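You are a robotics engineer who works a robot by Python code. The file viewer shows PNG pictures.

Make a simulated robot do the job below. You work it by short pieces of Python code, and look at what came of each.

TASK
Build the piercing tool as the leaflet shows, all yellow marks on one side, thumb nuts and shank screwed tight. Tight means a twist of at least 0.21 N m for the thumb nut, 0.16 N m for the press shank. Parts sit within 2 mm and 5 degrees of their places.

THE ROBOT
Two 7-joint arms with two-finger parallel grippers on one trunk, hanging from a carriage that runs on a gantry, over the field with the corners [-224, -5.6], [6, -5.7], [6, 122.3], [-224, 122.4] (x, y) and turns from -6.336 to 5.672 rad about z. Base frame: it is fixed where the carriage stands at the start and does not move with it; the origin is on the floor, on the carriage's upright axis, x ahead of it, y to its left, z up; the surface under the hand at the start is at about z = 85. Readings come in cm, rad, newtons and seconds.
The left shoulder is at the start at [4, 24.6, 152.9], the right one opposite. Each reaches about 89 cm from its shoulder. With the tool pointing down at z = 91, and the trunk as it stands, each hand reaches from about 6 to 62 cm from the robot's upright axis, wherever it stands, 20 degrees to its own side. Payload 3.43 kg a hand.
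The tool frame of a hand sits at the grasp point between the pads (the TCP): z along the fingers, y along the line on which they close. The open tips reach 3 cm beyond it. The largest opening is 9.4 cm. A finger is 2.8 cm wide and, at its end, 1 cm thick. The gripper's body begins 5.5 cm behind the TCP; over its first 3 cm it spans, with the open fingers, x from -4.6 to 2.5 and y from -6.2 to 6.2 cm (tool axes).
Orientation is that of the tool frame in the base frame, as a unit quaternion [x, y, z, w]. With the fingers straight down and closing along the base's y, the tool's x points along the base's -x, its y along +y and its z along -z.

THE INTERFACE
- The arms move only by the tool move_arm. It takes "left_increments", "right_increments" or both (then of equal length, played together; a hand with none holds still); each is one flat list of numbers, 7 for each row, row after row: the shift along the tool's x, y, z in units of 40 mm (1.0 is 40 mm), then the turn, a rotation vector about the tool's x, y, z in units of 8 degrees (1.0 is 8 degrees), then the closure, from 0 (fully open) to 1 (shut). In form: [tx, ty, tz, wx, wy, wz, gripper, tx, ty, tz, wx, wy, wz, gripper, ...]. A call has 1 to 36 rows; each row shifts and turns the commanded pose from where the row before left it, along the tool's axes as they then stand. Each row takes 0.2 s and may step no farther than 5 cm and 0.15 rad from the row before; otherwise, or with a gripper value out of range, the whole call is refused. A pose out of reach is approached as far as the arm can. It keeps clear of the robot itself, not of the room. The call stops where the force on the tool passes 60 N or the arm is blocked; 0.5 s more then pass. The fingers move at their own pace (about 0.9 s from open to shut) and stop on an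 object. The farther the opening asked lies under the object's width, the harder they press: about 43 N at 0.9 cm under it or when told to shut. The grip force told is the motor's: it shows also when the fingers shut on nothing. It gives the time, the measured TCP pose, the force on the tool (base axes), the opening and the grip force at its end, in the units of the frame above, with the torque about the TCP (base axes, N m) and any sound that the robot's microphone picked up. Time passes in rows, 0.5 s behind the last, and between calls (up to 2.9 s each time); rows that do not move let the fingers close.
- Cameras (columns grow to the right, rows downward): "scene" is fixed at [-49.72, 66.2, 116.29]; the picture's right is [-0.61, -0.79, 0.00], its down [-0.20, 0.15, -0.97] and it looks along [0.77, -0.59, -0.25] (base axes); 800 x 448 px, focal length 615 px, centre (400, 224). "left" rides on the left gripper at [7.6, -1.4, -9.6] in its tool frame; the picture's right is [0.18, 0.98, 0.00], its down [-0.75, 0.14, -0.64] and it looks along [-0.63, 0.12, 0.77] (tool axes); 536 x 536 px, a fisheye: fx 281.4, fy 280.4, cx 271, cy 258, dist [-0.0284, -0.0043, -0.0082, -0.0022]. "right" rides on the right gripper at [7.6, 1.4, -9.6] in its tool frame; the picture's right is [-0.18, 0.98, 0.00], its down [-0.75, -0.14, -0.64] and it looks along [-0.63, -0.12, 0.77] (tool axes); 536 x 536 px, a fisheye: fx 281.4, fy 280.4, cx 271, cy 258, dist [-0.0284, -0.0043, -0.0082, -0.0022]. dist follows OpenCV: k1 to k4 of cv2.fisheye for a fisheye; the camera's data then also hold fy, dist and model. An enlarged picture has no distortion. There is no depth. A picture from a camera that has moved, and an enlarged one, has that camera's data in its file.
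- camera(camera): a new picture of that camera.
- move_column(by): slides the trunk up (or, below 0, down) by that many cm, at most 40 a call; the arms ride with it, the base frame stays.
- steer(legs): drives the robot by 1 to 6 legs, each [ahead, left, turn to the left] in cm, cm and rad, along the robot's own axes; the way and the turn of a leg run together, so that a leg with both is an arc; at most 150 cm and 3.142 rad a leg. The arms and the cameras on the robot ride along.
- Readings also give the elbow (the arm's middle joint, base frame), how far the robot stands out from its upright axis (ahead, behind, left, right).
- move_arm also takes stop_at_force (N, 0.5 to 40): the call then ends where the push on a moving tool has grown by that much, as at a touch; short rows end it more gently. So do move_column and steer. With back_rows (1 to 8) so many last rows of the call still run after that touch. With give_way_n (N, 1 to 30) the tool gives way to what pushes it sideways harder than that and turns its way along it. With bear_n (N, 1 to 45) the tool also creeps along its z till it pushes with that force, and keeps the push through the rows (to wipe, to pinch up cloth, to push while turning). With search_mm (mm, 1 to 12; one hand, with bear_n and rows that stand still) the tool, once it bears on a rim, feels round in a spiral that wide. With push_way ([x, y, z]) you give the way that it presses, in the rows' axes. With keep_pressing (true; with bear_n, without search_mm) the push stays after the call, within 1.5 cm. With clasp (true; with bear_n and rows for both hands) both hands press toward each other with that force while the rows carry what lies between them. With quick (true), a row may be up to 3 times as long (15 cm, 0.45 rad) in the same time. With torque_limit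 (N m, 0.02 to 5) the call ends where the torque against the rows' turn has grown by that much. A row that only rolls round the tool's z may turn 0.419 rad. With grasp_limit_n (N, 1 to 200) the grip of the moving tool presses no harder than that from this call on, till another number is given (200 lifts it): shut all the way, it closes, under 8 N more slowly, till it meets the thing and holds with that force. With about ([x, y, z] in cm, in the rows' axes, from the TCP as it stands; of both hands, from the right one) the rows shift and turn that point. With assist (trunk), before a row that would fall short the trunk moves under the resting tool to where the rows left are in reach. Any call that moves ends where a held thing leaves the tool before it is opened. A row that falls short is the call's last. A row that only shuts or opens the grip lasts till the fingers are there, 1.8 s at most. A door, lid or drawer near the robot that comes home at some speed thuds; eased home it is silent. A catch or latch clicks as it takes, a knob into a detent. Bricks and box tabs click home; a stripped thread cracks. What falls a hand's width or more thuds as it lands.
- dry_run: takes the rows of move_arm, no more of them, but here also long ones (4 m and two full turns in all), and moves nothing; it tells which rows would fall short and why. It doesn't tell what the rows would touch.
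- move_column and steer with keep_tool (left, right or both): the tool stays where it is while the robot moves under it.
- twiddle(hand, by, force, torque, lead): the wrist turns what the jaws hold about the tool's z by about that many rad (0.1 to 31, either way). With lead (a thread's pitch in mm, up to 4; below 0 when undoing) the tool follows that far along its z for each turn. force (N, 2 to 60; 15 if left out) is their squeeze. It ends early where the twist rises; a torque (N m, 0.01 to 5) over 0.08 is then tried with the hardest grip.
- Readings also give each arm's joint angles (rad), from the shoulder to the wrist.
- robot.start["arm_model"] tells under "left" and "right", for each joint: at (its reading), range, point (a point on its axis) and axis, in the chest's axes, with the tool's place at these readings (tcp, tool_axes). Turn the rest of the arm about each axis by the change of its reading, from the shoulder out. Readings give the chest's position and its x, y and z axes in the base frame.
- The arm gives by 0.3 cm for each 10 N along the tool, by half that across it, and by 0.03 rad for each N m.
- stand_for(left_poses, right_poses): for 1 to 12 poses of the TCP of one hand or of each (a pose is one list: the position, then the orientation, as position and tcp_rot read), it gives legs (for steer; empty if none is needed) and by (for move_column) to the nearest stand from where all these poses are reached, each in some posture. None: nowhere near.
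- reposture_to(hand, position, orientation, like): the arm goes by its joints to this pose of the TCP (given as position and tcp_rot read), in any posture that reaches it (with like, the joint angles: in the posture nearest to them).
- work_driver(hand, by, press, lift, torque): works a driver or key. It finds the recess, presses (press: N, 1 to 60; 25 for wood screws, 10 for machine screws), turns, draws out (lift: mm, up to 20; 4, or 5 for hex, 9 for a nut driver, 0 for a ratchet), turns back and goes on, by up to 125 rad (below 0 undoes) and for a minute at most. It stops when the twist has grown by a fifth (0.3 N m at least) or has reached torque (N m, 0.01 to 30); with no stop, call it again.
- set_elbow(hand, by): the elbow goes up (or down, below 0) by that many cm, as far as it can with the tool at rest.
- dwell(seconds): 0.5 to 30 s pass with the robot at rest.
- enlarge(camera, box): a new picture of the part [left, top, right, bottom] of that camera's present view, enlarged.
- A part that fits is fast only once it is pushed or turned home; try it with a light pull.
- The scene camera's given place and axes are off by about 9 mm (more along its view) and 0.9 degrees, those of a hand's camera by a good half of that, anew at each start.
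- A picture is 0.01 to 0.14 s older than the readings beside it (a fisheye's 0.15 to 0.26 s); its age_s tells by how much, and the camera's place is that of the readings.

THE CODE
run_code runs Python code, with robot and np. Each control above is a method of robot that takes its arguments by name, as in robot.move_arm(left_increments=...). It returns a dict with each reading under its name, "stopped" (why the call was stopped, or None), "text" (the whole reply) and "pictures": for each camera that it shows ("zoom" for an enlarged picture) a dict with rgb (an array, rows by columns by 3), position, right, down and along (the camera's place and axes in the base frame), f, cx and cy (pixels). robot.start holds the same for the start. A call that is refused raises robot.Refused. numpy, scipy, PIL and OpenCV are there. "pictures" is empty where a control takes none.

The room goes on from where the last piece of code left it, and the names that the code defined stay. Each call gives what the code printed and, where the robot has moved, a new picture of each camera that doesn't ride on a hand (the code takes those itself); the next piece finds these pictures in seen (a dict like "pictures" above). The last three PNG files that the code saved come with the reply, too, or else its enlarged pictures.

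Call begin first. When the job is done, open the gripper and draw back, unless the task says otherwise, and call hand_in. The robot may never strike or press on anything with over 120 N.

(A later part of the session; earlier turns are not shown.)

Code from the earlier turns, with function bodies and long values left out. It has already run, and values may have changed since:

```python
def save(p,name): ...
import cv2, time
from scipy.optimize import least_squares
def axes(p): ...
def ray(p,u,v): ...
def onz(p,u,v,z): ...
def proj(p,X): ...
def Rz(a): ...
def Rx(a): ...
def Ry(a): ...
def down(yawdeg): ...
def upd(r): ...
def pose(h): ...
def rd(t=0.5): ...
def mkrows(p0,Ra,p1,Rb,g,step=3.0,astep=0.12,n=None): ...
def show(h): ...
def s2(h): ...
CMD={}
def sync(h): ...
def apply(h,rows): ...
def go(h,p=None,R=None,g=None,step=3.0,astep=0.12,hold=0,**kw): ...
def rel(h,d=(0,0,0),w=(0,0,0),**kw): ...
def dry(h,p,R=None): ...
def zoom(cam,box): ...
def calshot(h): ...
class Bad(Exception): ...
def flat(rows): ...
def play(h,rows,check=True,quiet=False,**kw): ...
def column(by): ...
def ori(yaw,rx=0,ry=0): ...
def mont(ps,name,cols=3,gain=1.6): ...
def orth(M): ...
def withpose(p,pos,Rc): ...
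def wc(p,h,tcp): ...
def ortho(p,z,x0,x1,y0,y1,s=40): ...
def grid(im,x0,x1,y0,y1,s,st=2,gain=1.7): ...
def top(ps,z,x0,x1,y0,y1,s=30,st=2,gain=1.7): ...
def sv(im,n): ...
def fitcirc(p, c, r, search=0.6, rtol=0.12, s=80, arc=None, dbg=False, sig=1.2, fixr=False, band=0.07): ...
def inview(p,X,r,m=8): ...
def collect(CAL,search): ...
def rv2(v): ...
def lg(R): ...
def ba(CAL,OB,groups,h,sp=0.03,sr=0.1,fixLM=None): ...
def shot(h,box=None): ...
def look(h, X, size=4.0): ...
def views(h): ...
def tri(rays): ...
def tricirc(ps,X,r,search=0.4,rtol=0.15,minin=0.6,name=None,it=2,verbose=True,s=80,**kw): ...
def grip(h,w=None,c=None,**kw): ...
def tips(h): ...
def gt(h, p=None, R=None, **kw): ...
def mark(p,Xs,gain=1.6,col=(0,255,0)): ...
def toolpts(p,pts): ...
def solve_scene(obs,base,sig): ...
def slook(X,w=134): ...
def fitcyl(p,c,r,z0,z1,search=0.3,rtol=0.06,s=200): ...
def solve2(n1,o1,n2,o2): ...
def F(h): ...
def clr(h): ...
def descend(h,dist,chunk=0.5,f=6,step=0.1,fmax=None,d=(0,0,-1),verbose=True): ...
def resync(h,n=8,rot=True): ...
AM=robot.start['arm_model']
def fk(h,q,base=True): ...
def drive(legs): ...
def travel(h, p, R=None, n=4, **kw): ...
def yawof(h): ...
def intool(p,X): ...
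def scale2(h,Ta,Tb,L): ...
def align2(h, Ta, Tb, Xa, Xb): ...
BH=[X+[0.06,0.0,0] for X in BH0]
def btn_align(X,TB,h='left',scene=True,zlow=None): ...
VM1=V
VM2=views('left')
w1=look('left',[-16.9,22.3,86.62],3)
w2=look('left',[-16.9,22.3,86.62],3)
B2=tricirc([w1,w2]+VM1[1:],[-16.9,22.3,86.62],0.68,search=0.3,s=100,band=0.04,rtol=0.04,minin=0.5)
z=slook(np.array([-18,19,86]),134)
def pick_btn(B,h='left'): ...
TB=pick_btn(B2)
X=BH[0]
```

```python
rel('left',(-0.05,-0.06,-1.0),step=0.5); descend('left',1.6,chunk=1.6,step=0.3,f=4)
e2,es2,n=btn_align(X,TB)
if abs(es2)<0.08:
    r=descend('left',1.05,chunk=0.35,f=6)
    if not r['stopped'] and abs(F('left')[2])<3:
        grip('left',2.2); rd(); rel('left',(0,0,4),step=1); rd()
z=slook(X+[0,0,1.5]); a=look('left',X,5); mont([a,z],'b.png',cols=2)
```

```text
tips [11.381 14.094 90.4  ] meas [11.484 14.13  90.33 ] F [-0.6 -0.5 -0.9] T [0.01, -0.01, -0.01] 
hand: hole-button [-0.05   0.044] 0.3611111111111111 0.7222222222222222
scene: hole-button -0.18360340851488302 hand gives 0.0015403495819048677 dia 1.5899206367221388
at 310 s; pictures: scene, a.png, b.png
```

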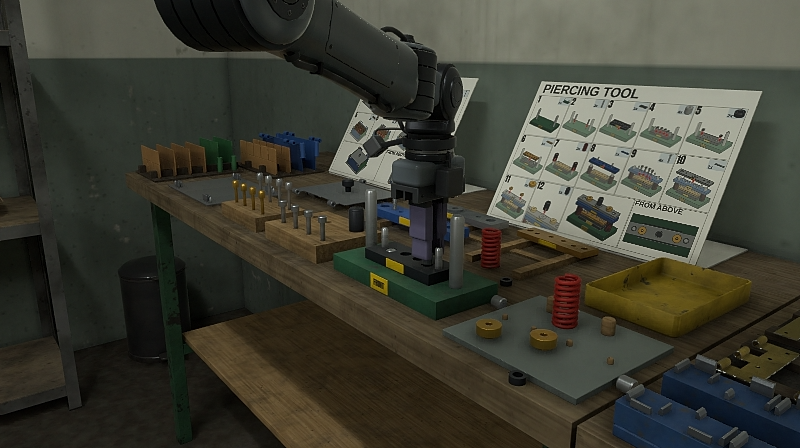

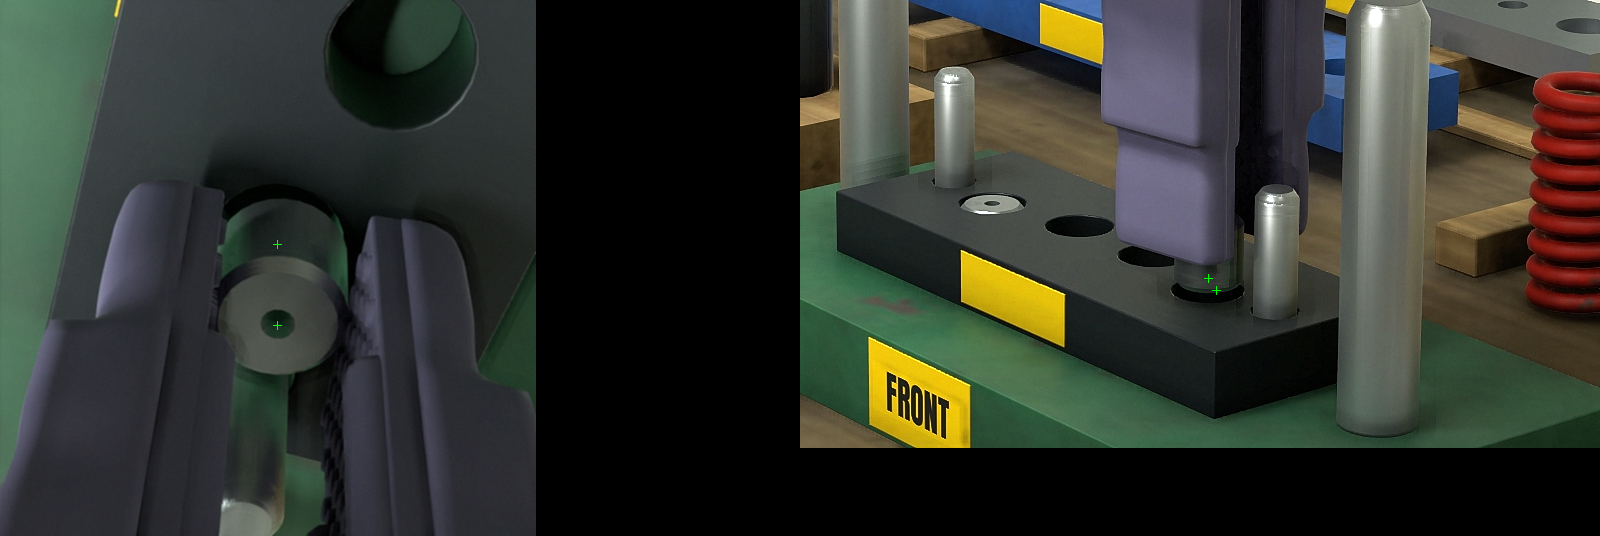

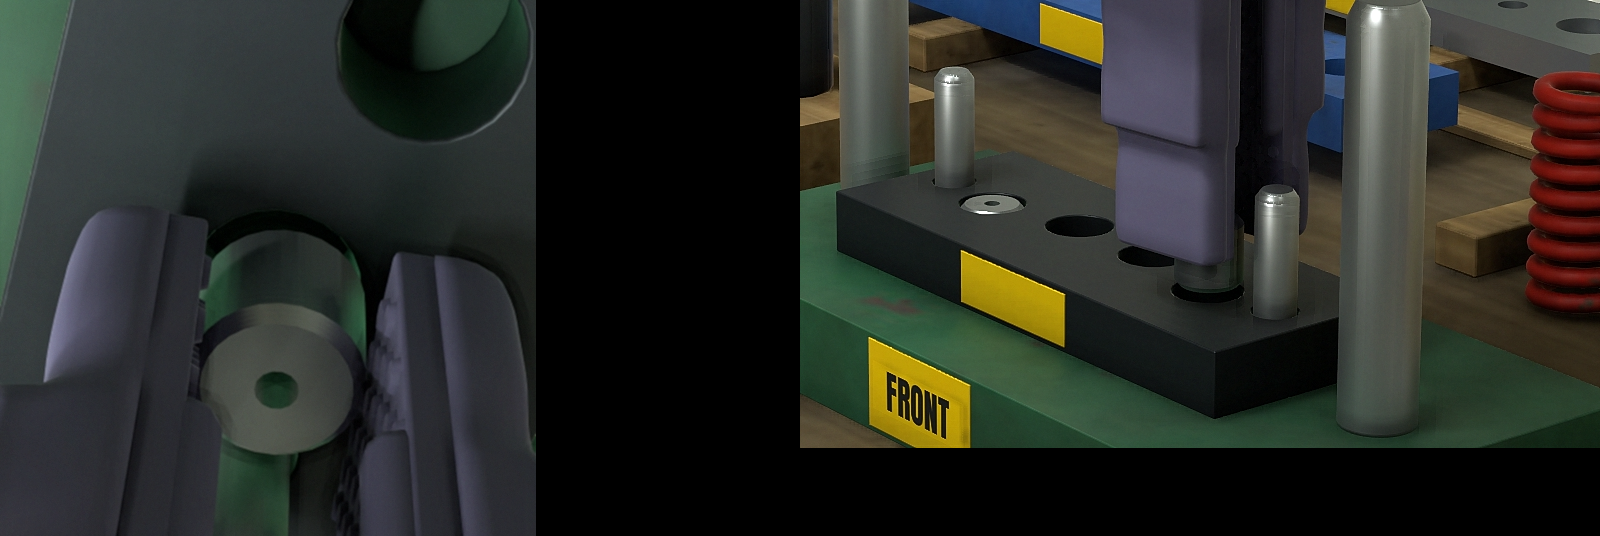

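```python
rel('left',(-0.02,0.03,0))
r=descend('left',1.05,chunk=0.35,f=6)
if not r['stopped'] and abs(F('left')[2])<3:
    grip('left',2.2); rd(); rel('left',(0,0,4),step=1); rd()
z=slook(X+[0,0,1.5]); a=look('left',X,5); mont([a,z],'b.png',cols=2)
```

```text
tips [11.361 14.124 90.05 ] meas [11.384 14.16  90.05 ] F [-0.7 -0.1 -0.7] T [0.03, 0.01, 0.0] 
  tips [11.361 14.124 89.7  ] meas [11.324 14.25  89.56 ] F [-0.1  0.6  0.2] T [0.02, -0.01, 0.0] 
  tips [11.361 14.124 89.35 ] meas [11.324 14.07  89.2  ] F [-0.6  0.4 -1. ] T [0.0, 0.02, 0.0]
at 318 s; pictures: scene, b.png
```

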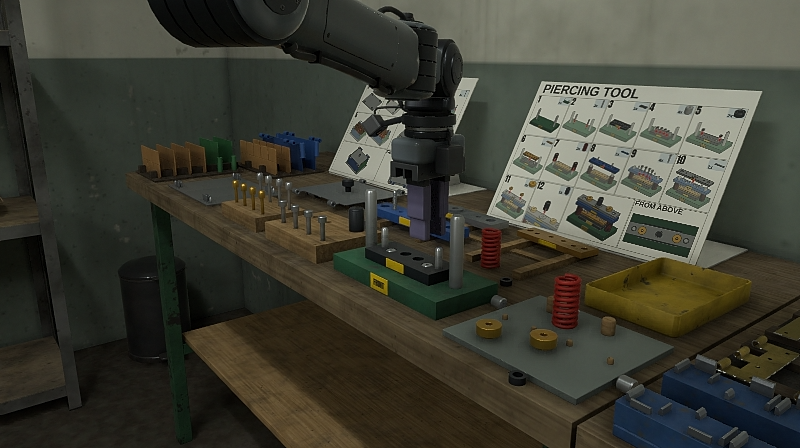

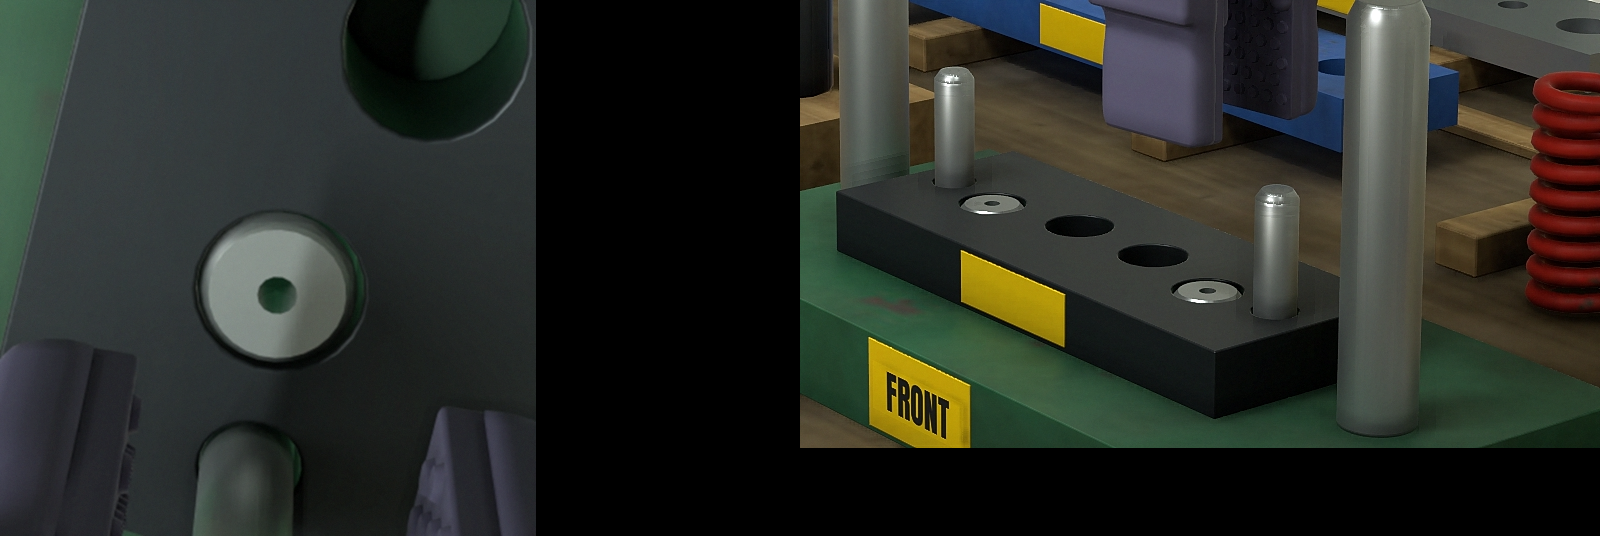

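```python
gt('left',(11.4,14.1,100)); gt('left',(3,9,100),down(-120)); gt('left',(-8,12,100),down(-70)); gt('left',(-15,15,97),down(-20)); gt('left',(-18,15.1,95),down(0)); rd(); show('left')
u1=look('left',[-21,15.1,85.8],8)
gt('left',(-21.6,15.1,92)); resync('left',6); gt('left',(-21.6,15.1,91.5),down(0)); rd(); show('left')
u2=look('left',[-21,15.1,85.8],8)
sv(np.hstack([top([u1],85.82,-25,-17,11,19,s=90,st=1),top([u2],85.82,-25,-17,11,19,s=90,st=1)]),'a.png')
z=slook(np.array([-21,15,88]),160); save(z,'b.png')
```

```text
left p [-17.96  15.18  98.09] ypr [-0.114  0.115  0.114] F [0.2, 0.3, -0.1] T [0.0, 0.0, 0.0] w 2.14 gf 0.0 j [-0.148, 0.091, -0.845, 1.717, 1.169, -1.518, 1.26]
resync [ 0.057  0.072 -0.022] [-0.038  0.086  0.012] 6
left p [-21.65  15.08  94.61] ypr [-0.114  0.229  0.114] F [-0.1, 0.0, 0.1] T [0.02, 0.02, -0.01] w 2.14 gf 0.2 j [-0.202, -0.094, -0.724, 1.543, 1.035, -1.339, 1.262]
at 329 s; pictures: scene, a.png, b.png
```

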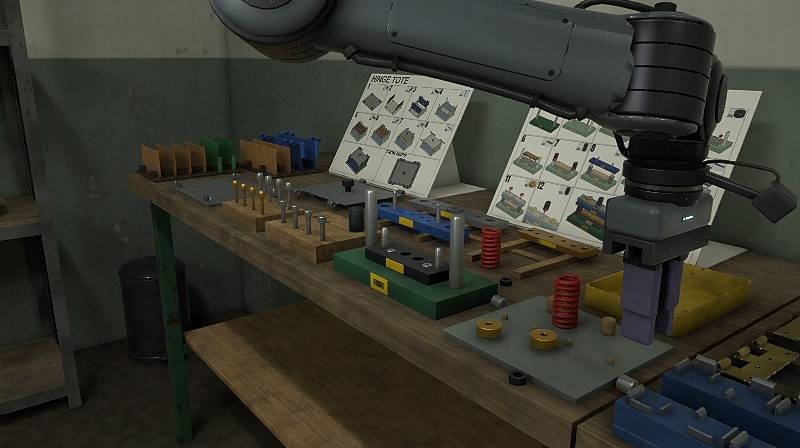

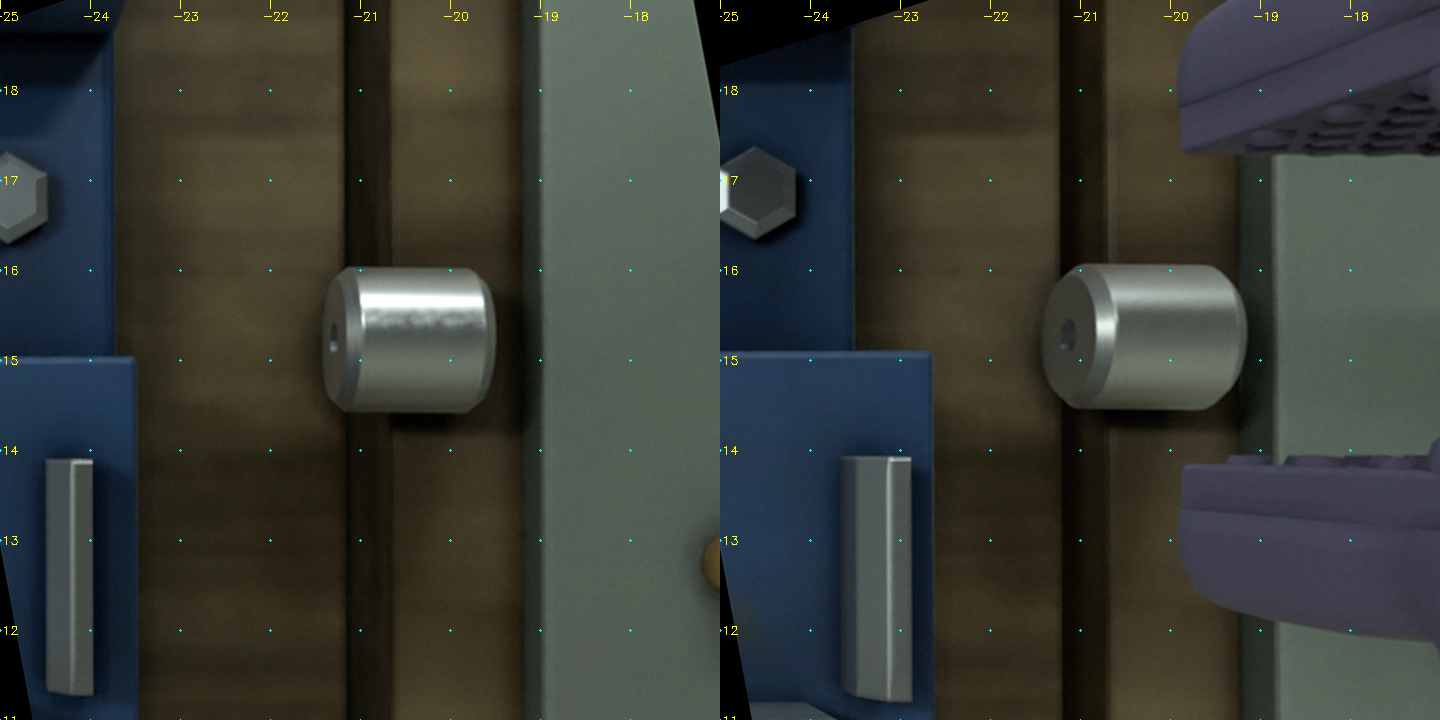

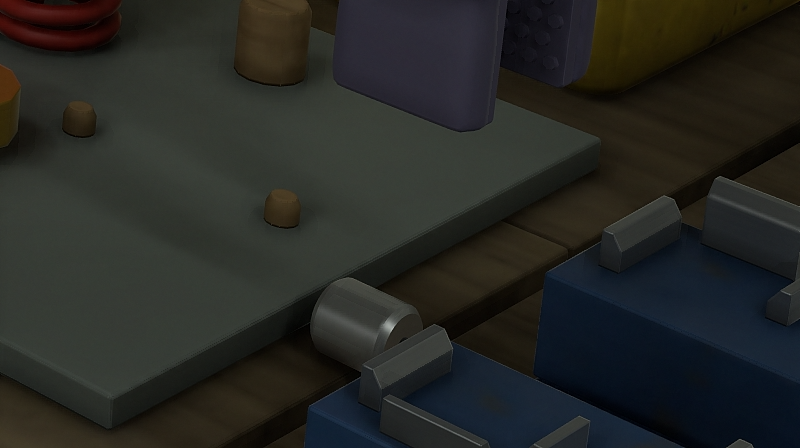

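```python
grip('left',2.5)
gt('left',(-21.55,15.26,89.2),step=1); rd()
u3=look('left',[-21,15.26,85.8],7); t=tips('left')
def toolbox(p,w,x=(1.4,-1.4),z=3): return toolpts(p,[[a,b*w/2,z] for a in x for b in(1,-1)])
sv(np.hstack([top([u3],85.82,-25,-17,11.5,19,s=90,st=1),]),'a.png')
z=slook(np.array([-21,15,88]),134); sv(mark(z,toolbox(u3,2.5+2),2),'b.png'); show('left')
```

```text
left p [-21.64  15.31  92.07] ypr [-0.114  0.229  0.114] F [-0.2, -0.1, 0.2] T [-0.01, -0.01, 0.0] w 2.47 gf 0.0 j [-0.239, -0.154, -0.623, 1.478, 0.92, -1.243, 1.279]
at 331 s; pictures: scene, a.png, b.png
```

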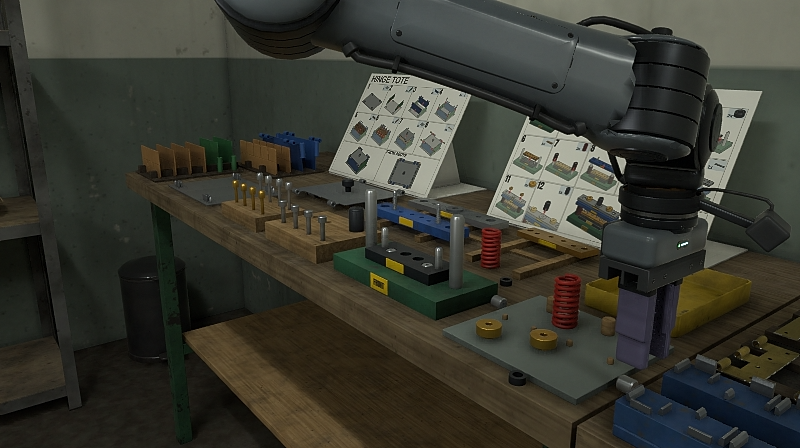

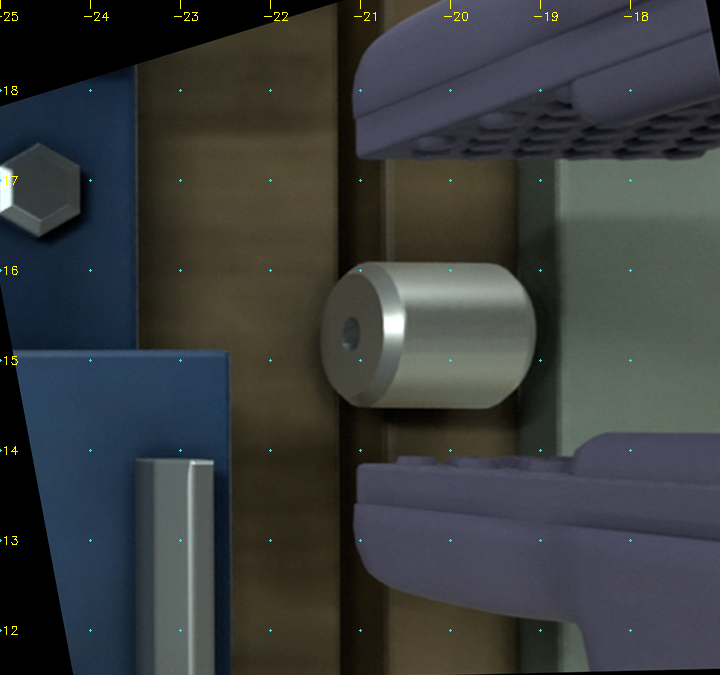

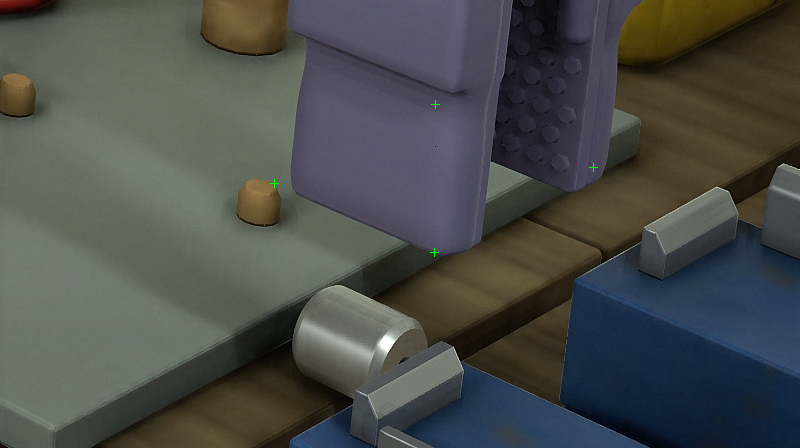

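```python
rel('left',(0,0.02,0)); r=descend('left',3.2,chunk=1.6,step=0.3,f=4)
if not r['stopped']: r=descend('left',1.3,chunk=1.3,step=0.06,f=3)
t=tips('left'); print(t)
if 84.7<t[2]<85.45:
    rel('left',(0,0,0.12)); grip('left',0,grasp_limit_n=25); rd(); show('left')
a=look('left',[-20.4,15.3,85.8],5); z=slook(np.array([-21,15,88]),134); mont([a,z],'a.png',cols=2)
```

```text
tips [-21.55  15.28  87.6 ] meas [-21.602  15.386  87.44 ] F [0.  0.1 0.2] T [0.0, 0.04, -0.02] 
  tips [-21.55  15.28  86.  ] meas [-21.672  15.346  85.91 ] F [0.  0.7 0.4] T [0.0, 0.04, 0.0] 
  tips [-21.55  15.28  84.97] meas [-21.572  15.236  84.97 ] F [ 0.9  0.3 -0.9] T [-0.01, 0.01, 0.0] stopped in row 18 (left hand): the force on the tool changed by as muc
[-21.55  15.28  84.97]
left p [-21.67  15.27  88.27] ypr [-0.114  0.229  0.114] F [0.5, 0.2, 0.2] T [-0.02, 0.01, 0.0] w 1.46 gf 21.8 j [-0.232, -0.166, -0.55, 1.354, 0.674, -1.154, 1.466]
at 342 s; pictures: scene, a.png
```

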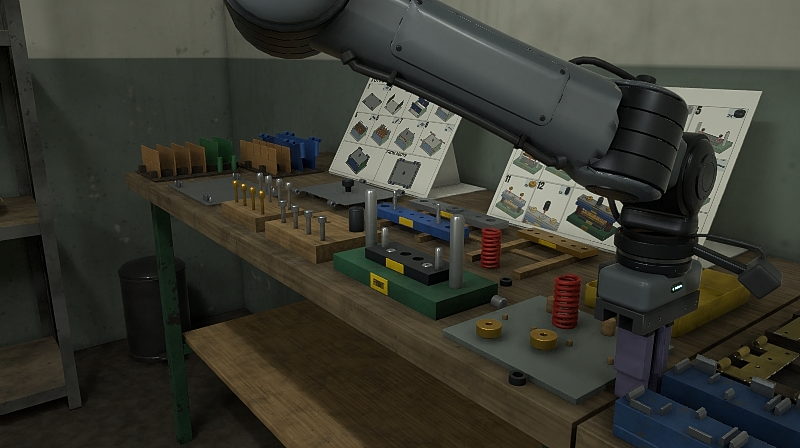

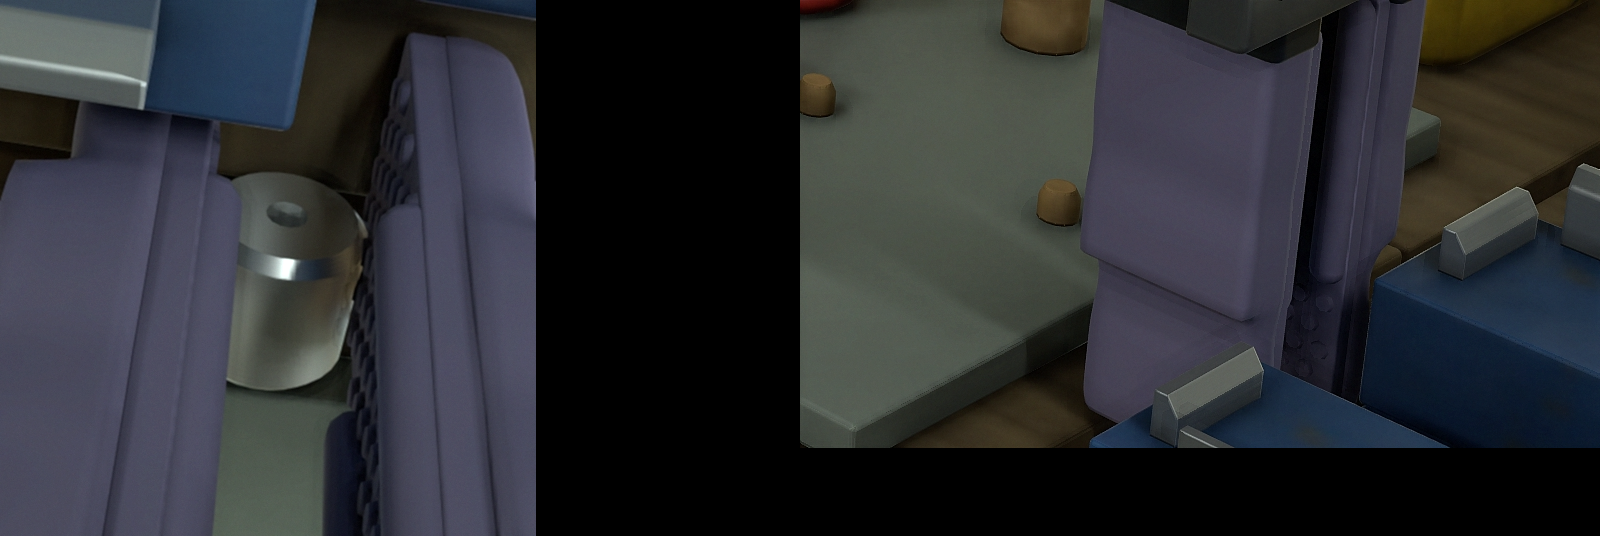

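```python
rel('left',(0,0,4),step=0.8); gt('left',(-21.5,15.2,96)); gt('left',(-8,13,100),down(-30)); gt('left',(-2,10,101),down(-45)); rd()
a=look('left',tips('left'),5); z=slook(tips('left'),134); mont([a,z],'a.png',cols=2); show('left')
def ik(h,P,R,chest,head=-np.pi/2,q0=None,tries=6,w=0.02):
    rng=np.array(AM[h]['range']); mid=rng.mean(1); hw=(rng[:,1]-rng[:,0])/2; A=Rz(head); Pl=A.T@(np.asarray(P,float)-chest); Rl=A.T@R; out=[]
    rs=np.random.RandomState(0)
    for k in range(tries):
        q=np.clip(q0 if (q0 is not None and k==0) else mid+hw*rs.uniform(-0.85,0.85,7),rng[:,0]+0.02,rng[:,1]-0.02)
        def f(q):
            p,r,_=fk(h,q,False); return np.concatenate([(p-Pl)/2,lg(r@Rl.T)*10,w*((q-mid)/hw)**5*10])
        s=least_squares(f,q,bounds=(rng[:,0],rng[:,1]),max_nfev=60)
        if np.linalg.norm(s.fun[:6])<0.1:
            pts=fk(h,s.x,False)[2]; out.append((round(float(np.min(hw-np.abs(s.x-mid))),2),np.round(s.x,2),np.round(chest+A@pts[3],0)))
    return sorted(out,key=lambda o:-o[0])
def horiz(phi): return Rz(np.radians(phi))@np.array([[0,-1,0],[0,0,-1],[1,0,0.]])
print(horiz(0),np.linalg.det(horiz(0)))
for phi in (-25,0,25):
  for ch in ((-10,55,150),(-10,68,135),(-24,60,145),(0,60,145)):
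    o=ik('left',(15.5,16,90.7),horiz(phi),np.array(ch,float),tries=5); print(phi,ch,o[:1])
```

```text
left p [ -1.96  10.02 104.05] ypr [-45.028   0.062  -0.15 ] F [0.6, 0.3, -0.5] T [-0.03, -0.02, 0.01] w 1.46 gf 21.4 j [-0.265, 0.195, -0.333, 1.991, 0.73, -1.71, 0.443]
[[ 0. -1.  0.]
 [ 0.  0. -1.]
 [ 1.  0.  0.]] 1.0
-25 (-10, 55, 150) [(0.52, array([-0.01,  0.53, -1.11,  0.95,  0.95,  0.65, -2.15]), array([ 29.,  50., 119.]))]
-25 (-10, 68, 135) [(0.74, array([ 0.18,  0.83, -1.07,  1.49,  0.65,  0.26, -2.26]), array([ 38.,  58., 111.]))]
-25 (-24, 60, 145) [(0.6, array([ 0.04,  0.73, -0.98,  0.93,  0.87,  0.74, -1.96]), array([ 21.,  53., 118.]))]
-25 (0, 60, 145) [(0.49, array([ 0.19,  0.54, -1.39,  1.2 ,  0.98,  0.29, -2.26]), array([ 39.,  50., 115.]))]
0 (-10, 55, 150) [(0.43, array([-0.14,  0.32, -0.84,  1.  ,  1.03,  0.47, -2.33]), array([ 23.,  54., 117.]))]
0 (-10, 68, 135) [(0.43, array([ 0.19,  0.67, -1.17,  1.51,  1.04, -0.12, -2.41]), array([ 33.,  57., 107.]))]
0 (-24, 60, 145) [(0.51, array([-0.1 ,  0.63, -0.82,  1.13,  0.95,  0.35, -2.15]), array([ 19.,  57., 116.]))]
0 (0, 60, 145) [(0.37, array([-0.01,  0.28, -1.06,  1.15,  1.1 ,  0.2 , -2.5 ]), array([ 31.,  55., 112.]))]
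25 (-10, 55, 150) [(0.33, array([-0.14, -0.02, -0.49,  0.88,  1.14,  0.5 , -2.48]), array([ 12.,  53., 116.]))]
25 (-10, 68, 135) [(0.24, array([ 0.05,  0.26, -0.8 ,  1.4 ,  1.19, -0.09, -2.76]), array([ 21.,  60., 102.]))]
25 (-24, 60, 145) [(0.41, array([-0.13,  0.36, -0.58,  1.14,  1.06,  0.18, -2.39]), array([ 11.,  58., 113.]))]
25 (0, 60, 145) [(0.25, array([-0.04, -0.14, -0.65,  0.92,  1.22,  0.37, -2.64]), array([ 18.,  55., 112.]))]
at 347 s; pictures: scene, a.png
```

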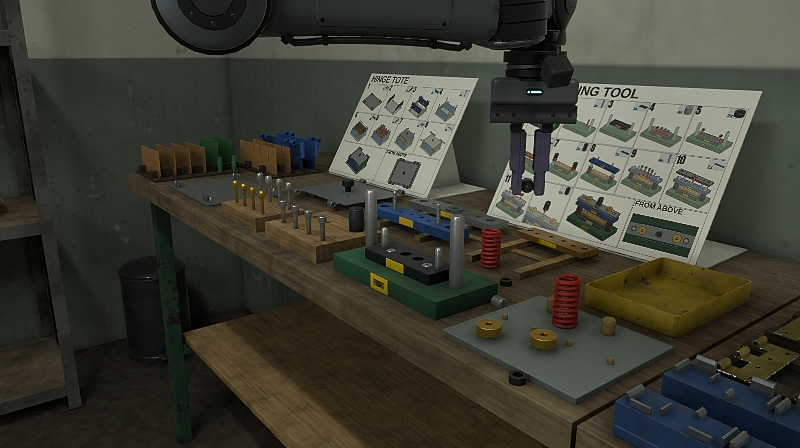

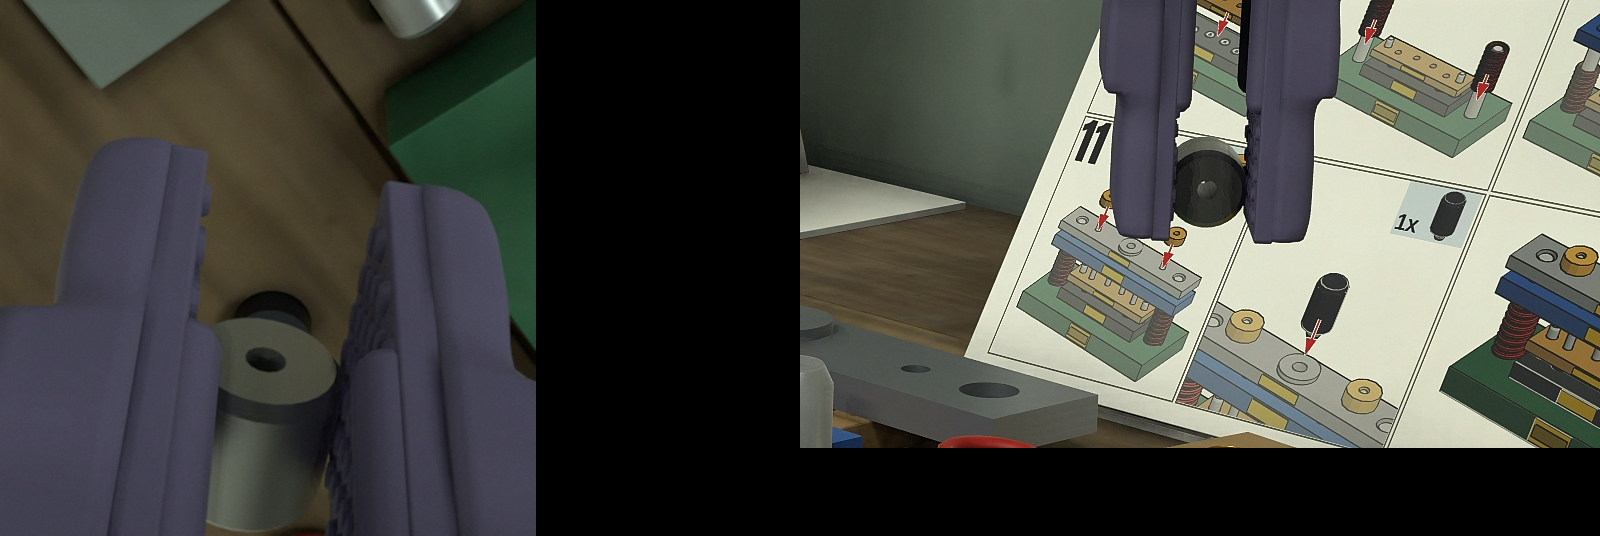

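```python
gt('left',(2,8,103),down(-90)); r=drive([[-20,4,0]]); show('left')
gt('left',(16,24,103),down(-135)); show('left')
gt('left',(18,22,102),down(-185)); show('left')
RH=horiz(-15)
Rm=CMD['left'][1]; rv=lg(Rm.T@RH); print(np.degrees(rv))
print(dry('left',(17,22,104),Rm@rv2(rv*0.5))); print(dry('left',(17,22,104),RH))
```

```text
None [-19.74, 62.12, -1.584] [-19.82, 62.17, 155.1]
left p [  5.93  27.88 106.14] ypr [-90.162  -0.162   0.   ] F [0.2, 0.0, -0.9] T [0.0, -0.02, -0.01] w 1.46 gf 22.0 j [-0.267, 0.073, -0.058, 2.021, 0.307, -1.756, -0.216]
Traceback (most recent call last):
  File "code55", line 3, in <module>
    gt('left',(16,24,103),down(-135)); show('left')
    ~~^^^^^^^^^^^^^^^^^^^^^^^^^^^^^^^
  File "code18", line 10, in gt
    return go(h,p-R@np.array([0,0,3.0]),R,**kw)
  File "code9", line 25, in go
    return play(h,mkrows(p0,Ra,p,R,GR[h],step,astep)+[[0]*6+[GR[h]]]*hold,**kw)
  File "code10", line 10, in play
    if not t.startswith('every row is in reach'): raise Bad('dry: '+t)
                                                  ^^^^^^^^^^^^^^^^^^^^
Bad: dry: left hand would fall short: row 1, 2, 3, 4, 5, 6, 7 (row 1: the arm would meet the robot's body; short by 0.6 cm and 0.035 rad; another posture of the arm reaches the last pose; with assist the robot looks for a place from which the rows are in reach)
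at 352 s; pictures: scene
```

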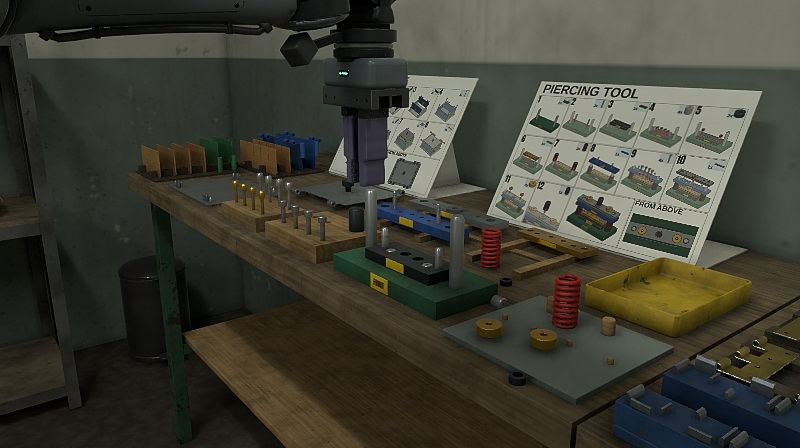

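```python
RH=horiz(-15)
go('left',(14,24,106),ori(-90,-35)); show('left')
go('left',(17,22,106),ori(-160,-45)); show('left')
Rm=CMD['left'][1]; rv=lg(Rm.T@RH); print(np.degrees(rv))
print(dry('left',(17,22,104),Rm@rv2(rv*0.5))); print(dry('left',(17,22,104),RH))
```

```text
left p [ 14.23  23.87 105.95] ypr [-89.91  -35.153  -0.283] F [-0.1, -0.2, 0.2] T [0.0, -0.01, 0.04] w 1.46 gf 22.0 j [-0.365, -0.154, 0.51, 2.028, -0.635, -0.986, 0.147]
left p [ 17.24  21.9  105.97] ypr [-165.49   -13.969   43.22 ] F [-0.2, 0.7, 0.7] T [0.01, -0.02, -0.02] w 1.46 gf 21.2 j [-0.511, 0.311, 0.237, 1.96, -0.375, -0.63, -0.747]
[-53.009  16.579 108.675]
every row is in reach
every row is in reach
at 357 s; pictures: scene
```

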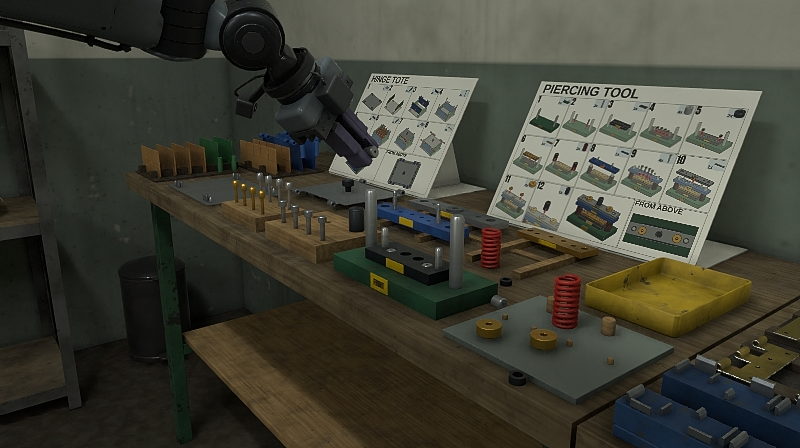

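```python
go('left',(17.5,20,107),RH); show('left')
column(-9); show('left')
X=BH[2]
TBh=np.array([-0.4,0,2.2])
def overhole(X,T,R,z): 
    p=np.asarray(X,float)-R@T; p[2]=z; return p
print(dry('left',overhole(X,TBh,RH,90.7),RH))
for zz in (97,96,95,94): go('left',overhole(X,TBh,RH,zz),RH)
resync('left',5); go('left',overhole(X,TBh,RH,93.5),RH); rd(); show('left')
a=look('left',X+[0,0,2],7); z=slook(X+[0,0,2.5]); f=shot('left'); Xb=toolpts(a,TBh)
mont([mark(a,[X,Xb,Xb-[0,0,1.6]]),mark(z,[X,Xb,Xb-[0,0,1.6]],2)],'a.png',cols=2,gain=1); save(f,'b.png')
```

```text
left p [ 17.71  19.94 106.99] ypr [82.413 89.885  7.587] F [-0.4, -0.2, -0.6] T [0.07, -0.03, 0.04] w 1.46 gf 21.4 j [-0.436, 0.672, -0.272, 1.511, 0.351, 0.55, -2.485]
left p [17.71 19.86 97.95] ypr [127.502  89.919  52.498] F [0.5, -0.2, -0.8] T [-0.01, 0.0, -0.03] w 1.46 gf 21.7 j [-0.44, 0.661, -0.258, 1.511, 0.337, 0.553, -2.496]
every row is in reach
resync [ 0.219 -0.085 -0.016] [ 0.048  0.017 -0.194] 5
solution.py:74: UserWarning: Gimbal lock detected. Setting third angle to zero since it is not possible to uniquely determine all angles.
left p [17.57 15.78 93.6 ] ypr [74.939 90.     0.   ] F [-0.3, 0.5, 0.2] T [-0.01, 0.0, -0.01] w 1.46 gf 22.0 j [-0.227, 0.576, -0.337, 1.243, 0.29, 0.639, -2.51]
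at 366 s; pictures: scene, a.png, b.png
```

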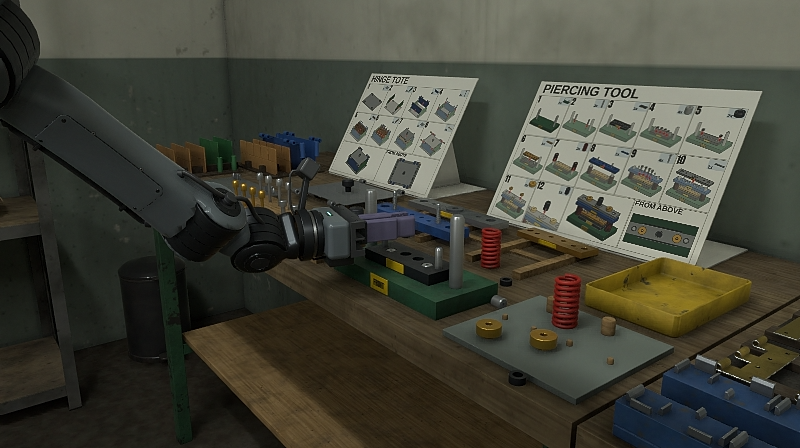

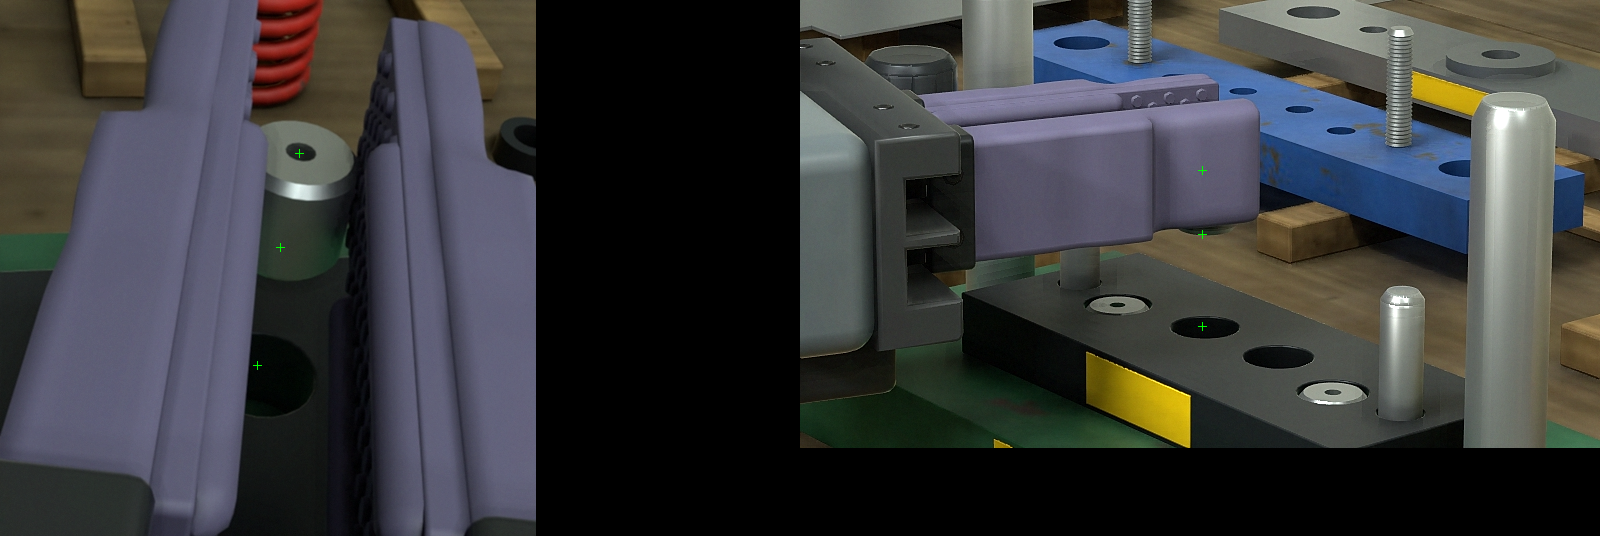

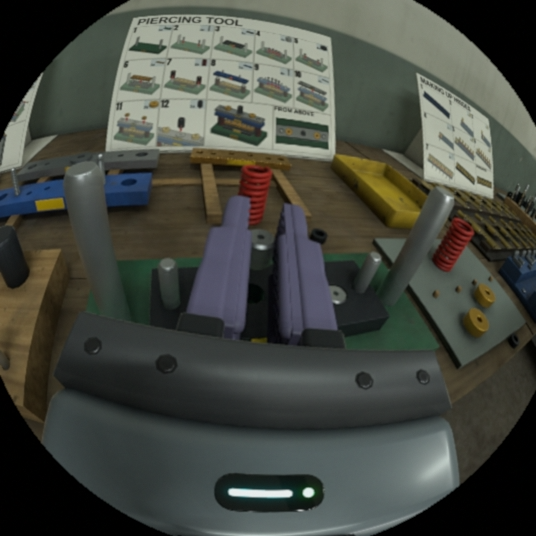

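```python
import warnings; warnings.filterwarnings('ignore')
r=descend('left',2.0,chunk=1.0,step=0.25,f=4); rd()
a=look('left',X+[0,0,0.7],4.5); z=slook(X+[0,0,1]); Xb=toolpts(a,TBh)
def ring(c,r,n=48): t=np.linspace(0,2*np.pi,n,endpoint=False); return np.asarray(c)+r*np.stack([np.cos(t),np.sin(t),0*t],1)
def dots(p,sets,gain=2.0,up=1,crop=None):
    im=np.clip(255*(np.asarray(p['rgb'],float)/255*gain)**0.8,0,255).astype(np.uint8)
    im=cv2.resize(im,None,fx=up,fy=up,interpolation=cv2.INTER_CUBIC); cols=[(0,255,0),(255,0,0),(0,255,255),(255,255,0)]
    for k,S_ in enumerate(sets):
        for u,v in proj(p,np.atleast_2d(S_)): cv2.circle(im,(int(round((u+0.5)*up-0.5)),int(round((v+0.5)*up-0.5))),1,cols[k%4],-1)
    if crop is not None:
        u,v=proj(p,crop[0])*up; w=crop[1]; u=int(max(w,u)); v=int(max(w,v)); im=im[v-w:v+w,u-w:u+w]
    return im
sets=[ring(X,0.83),ring(Xb,0.68),ring(Xb-[0,0,1.48],0.8)]
mont([dots(a,sets),dots(z,sets[::2],up=3,crop=(X+[0,0,0.5],268))],'a.png',cols=2,gain=1)
```

```text
tips [16.73  12.791 92.5  ] meas [16.904 12.922 92.547] F [ 0.6 -0.2  0.1] T [0.0, 0.02, -0.01] 
  tips [16.73  12.791 91.5  ] meas [16.788 12.674 91.461] F [ 0.4 -0.4 -0.6] T [0.01, 0.01, 0.01]
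at 370 s; pictures: scene, a.png
```

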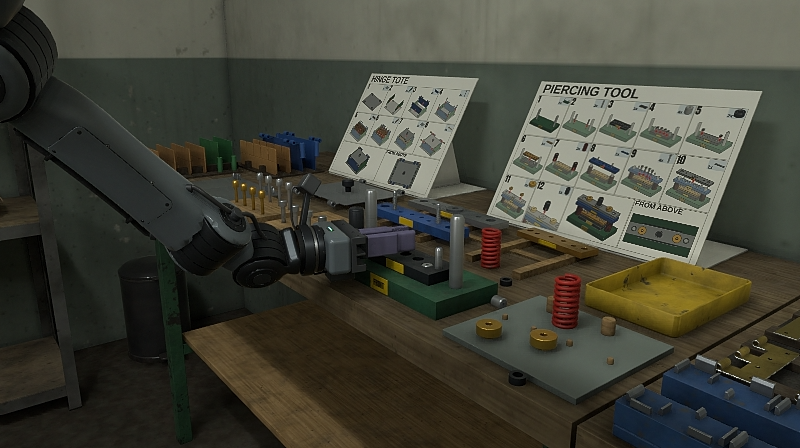

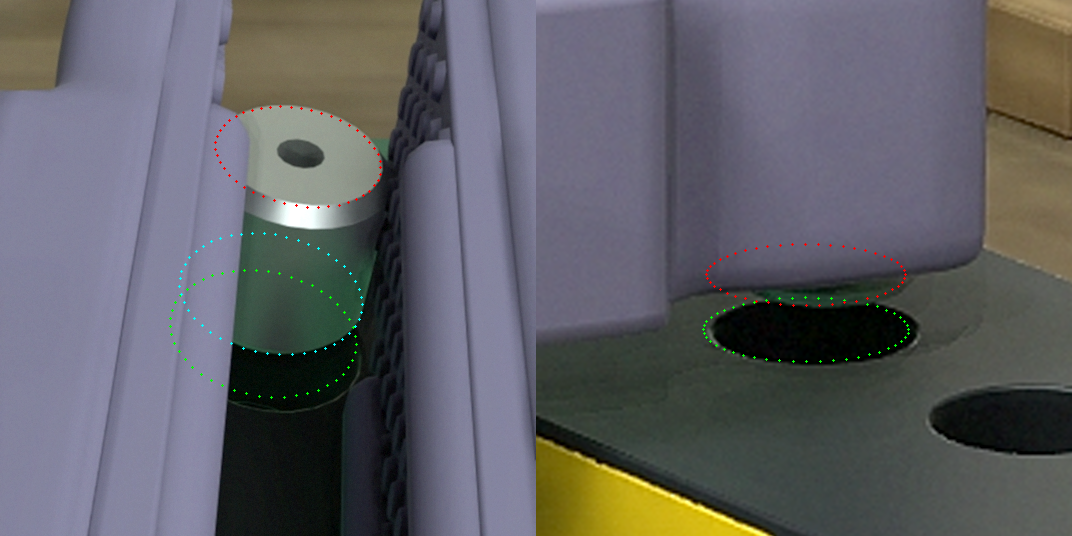

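```python
rel('left',(-0.05,0.04,0))
r=descend('left',0.9,chunk=0.3,step=0.06,f=4); rd()
a=look('left',X+[0,0,0.7],4.5); z=slook(X+[0,0,1],150); Xb=toolpts(a,TBh)
sets=[ring(X,0.83),ring(Xb,0.68)]
mont([dots(a,sets),dots(z,[])],'a.png',cols=2,gain=1)
```

```text
tips [16.68  12.831 91.2  ] meas [16.684 12.872 91.137] F [-0.1  0.2 -0.6] T [0.02, 0.01, 0.01] 
  tips [16.68  12.831 90.9  ] meas [16.792 12.795 90.887] F [-0.1  0.   0.2] T [0.04, -0.03, 0.0] 
  tips [16.68  12.831 90.6  ] meas [16.718 12.874 90.661] F [0.8 0.5 0.4] T [0.0, 0.01, 0.03]
at 375 s; pictures: scene, a.png
```

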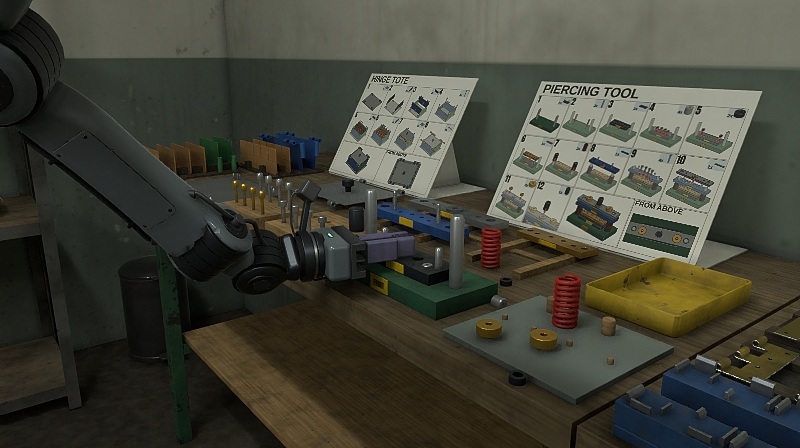

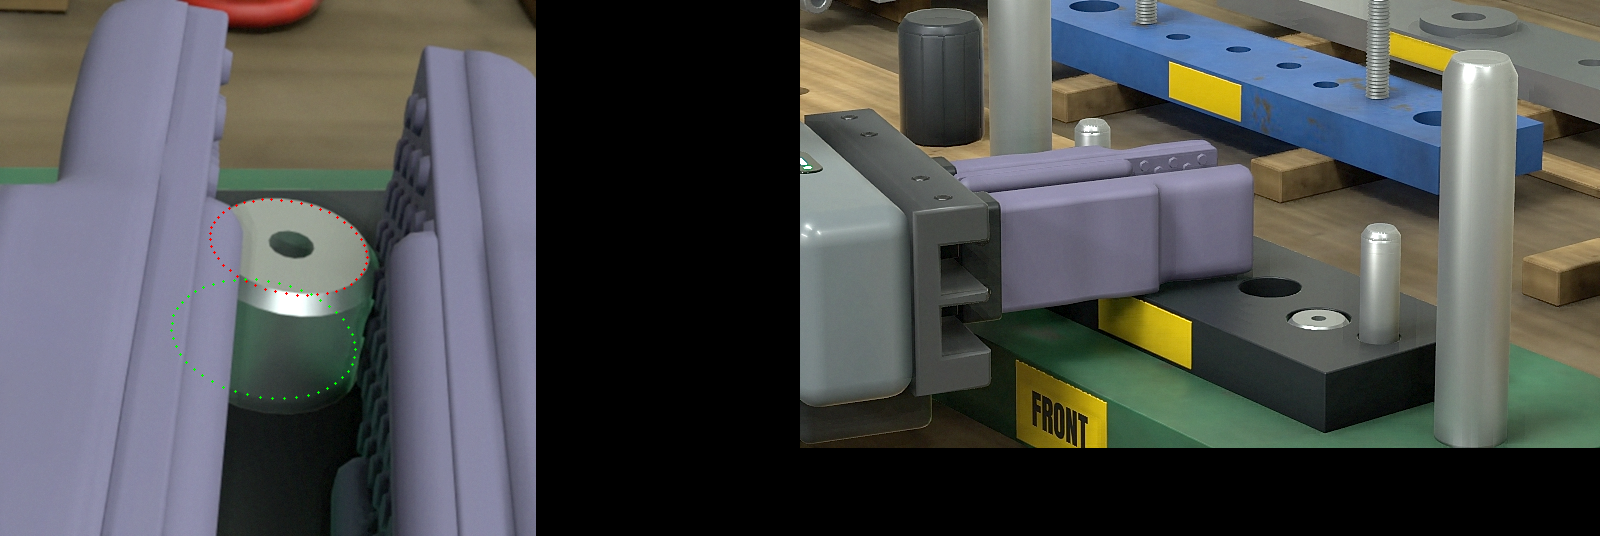

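```python
r=descend('left',0.12,chunk=0.3,step=0.04,f=3)
grip('left',2.2); rd()
a=look('left',X+[0,0,0.7],4.5)
rel('left',(0,0,4),step=0.7); rd(); z=slook(X+[0,0,1],134)
mont([dots(a,[]),dots(z,[])],'a.png',cols=2,gain=1)
```

```text
tips [16.68  12.831 90.67 ] meas [16.729 12.871 90.661] F [0.1 0.1 0.6] T [0.01, 0.01, 0.0] stopped in row 5 (left hand): the force on the tool changed by as much
at 380 s; pictures: scene, a.png
```

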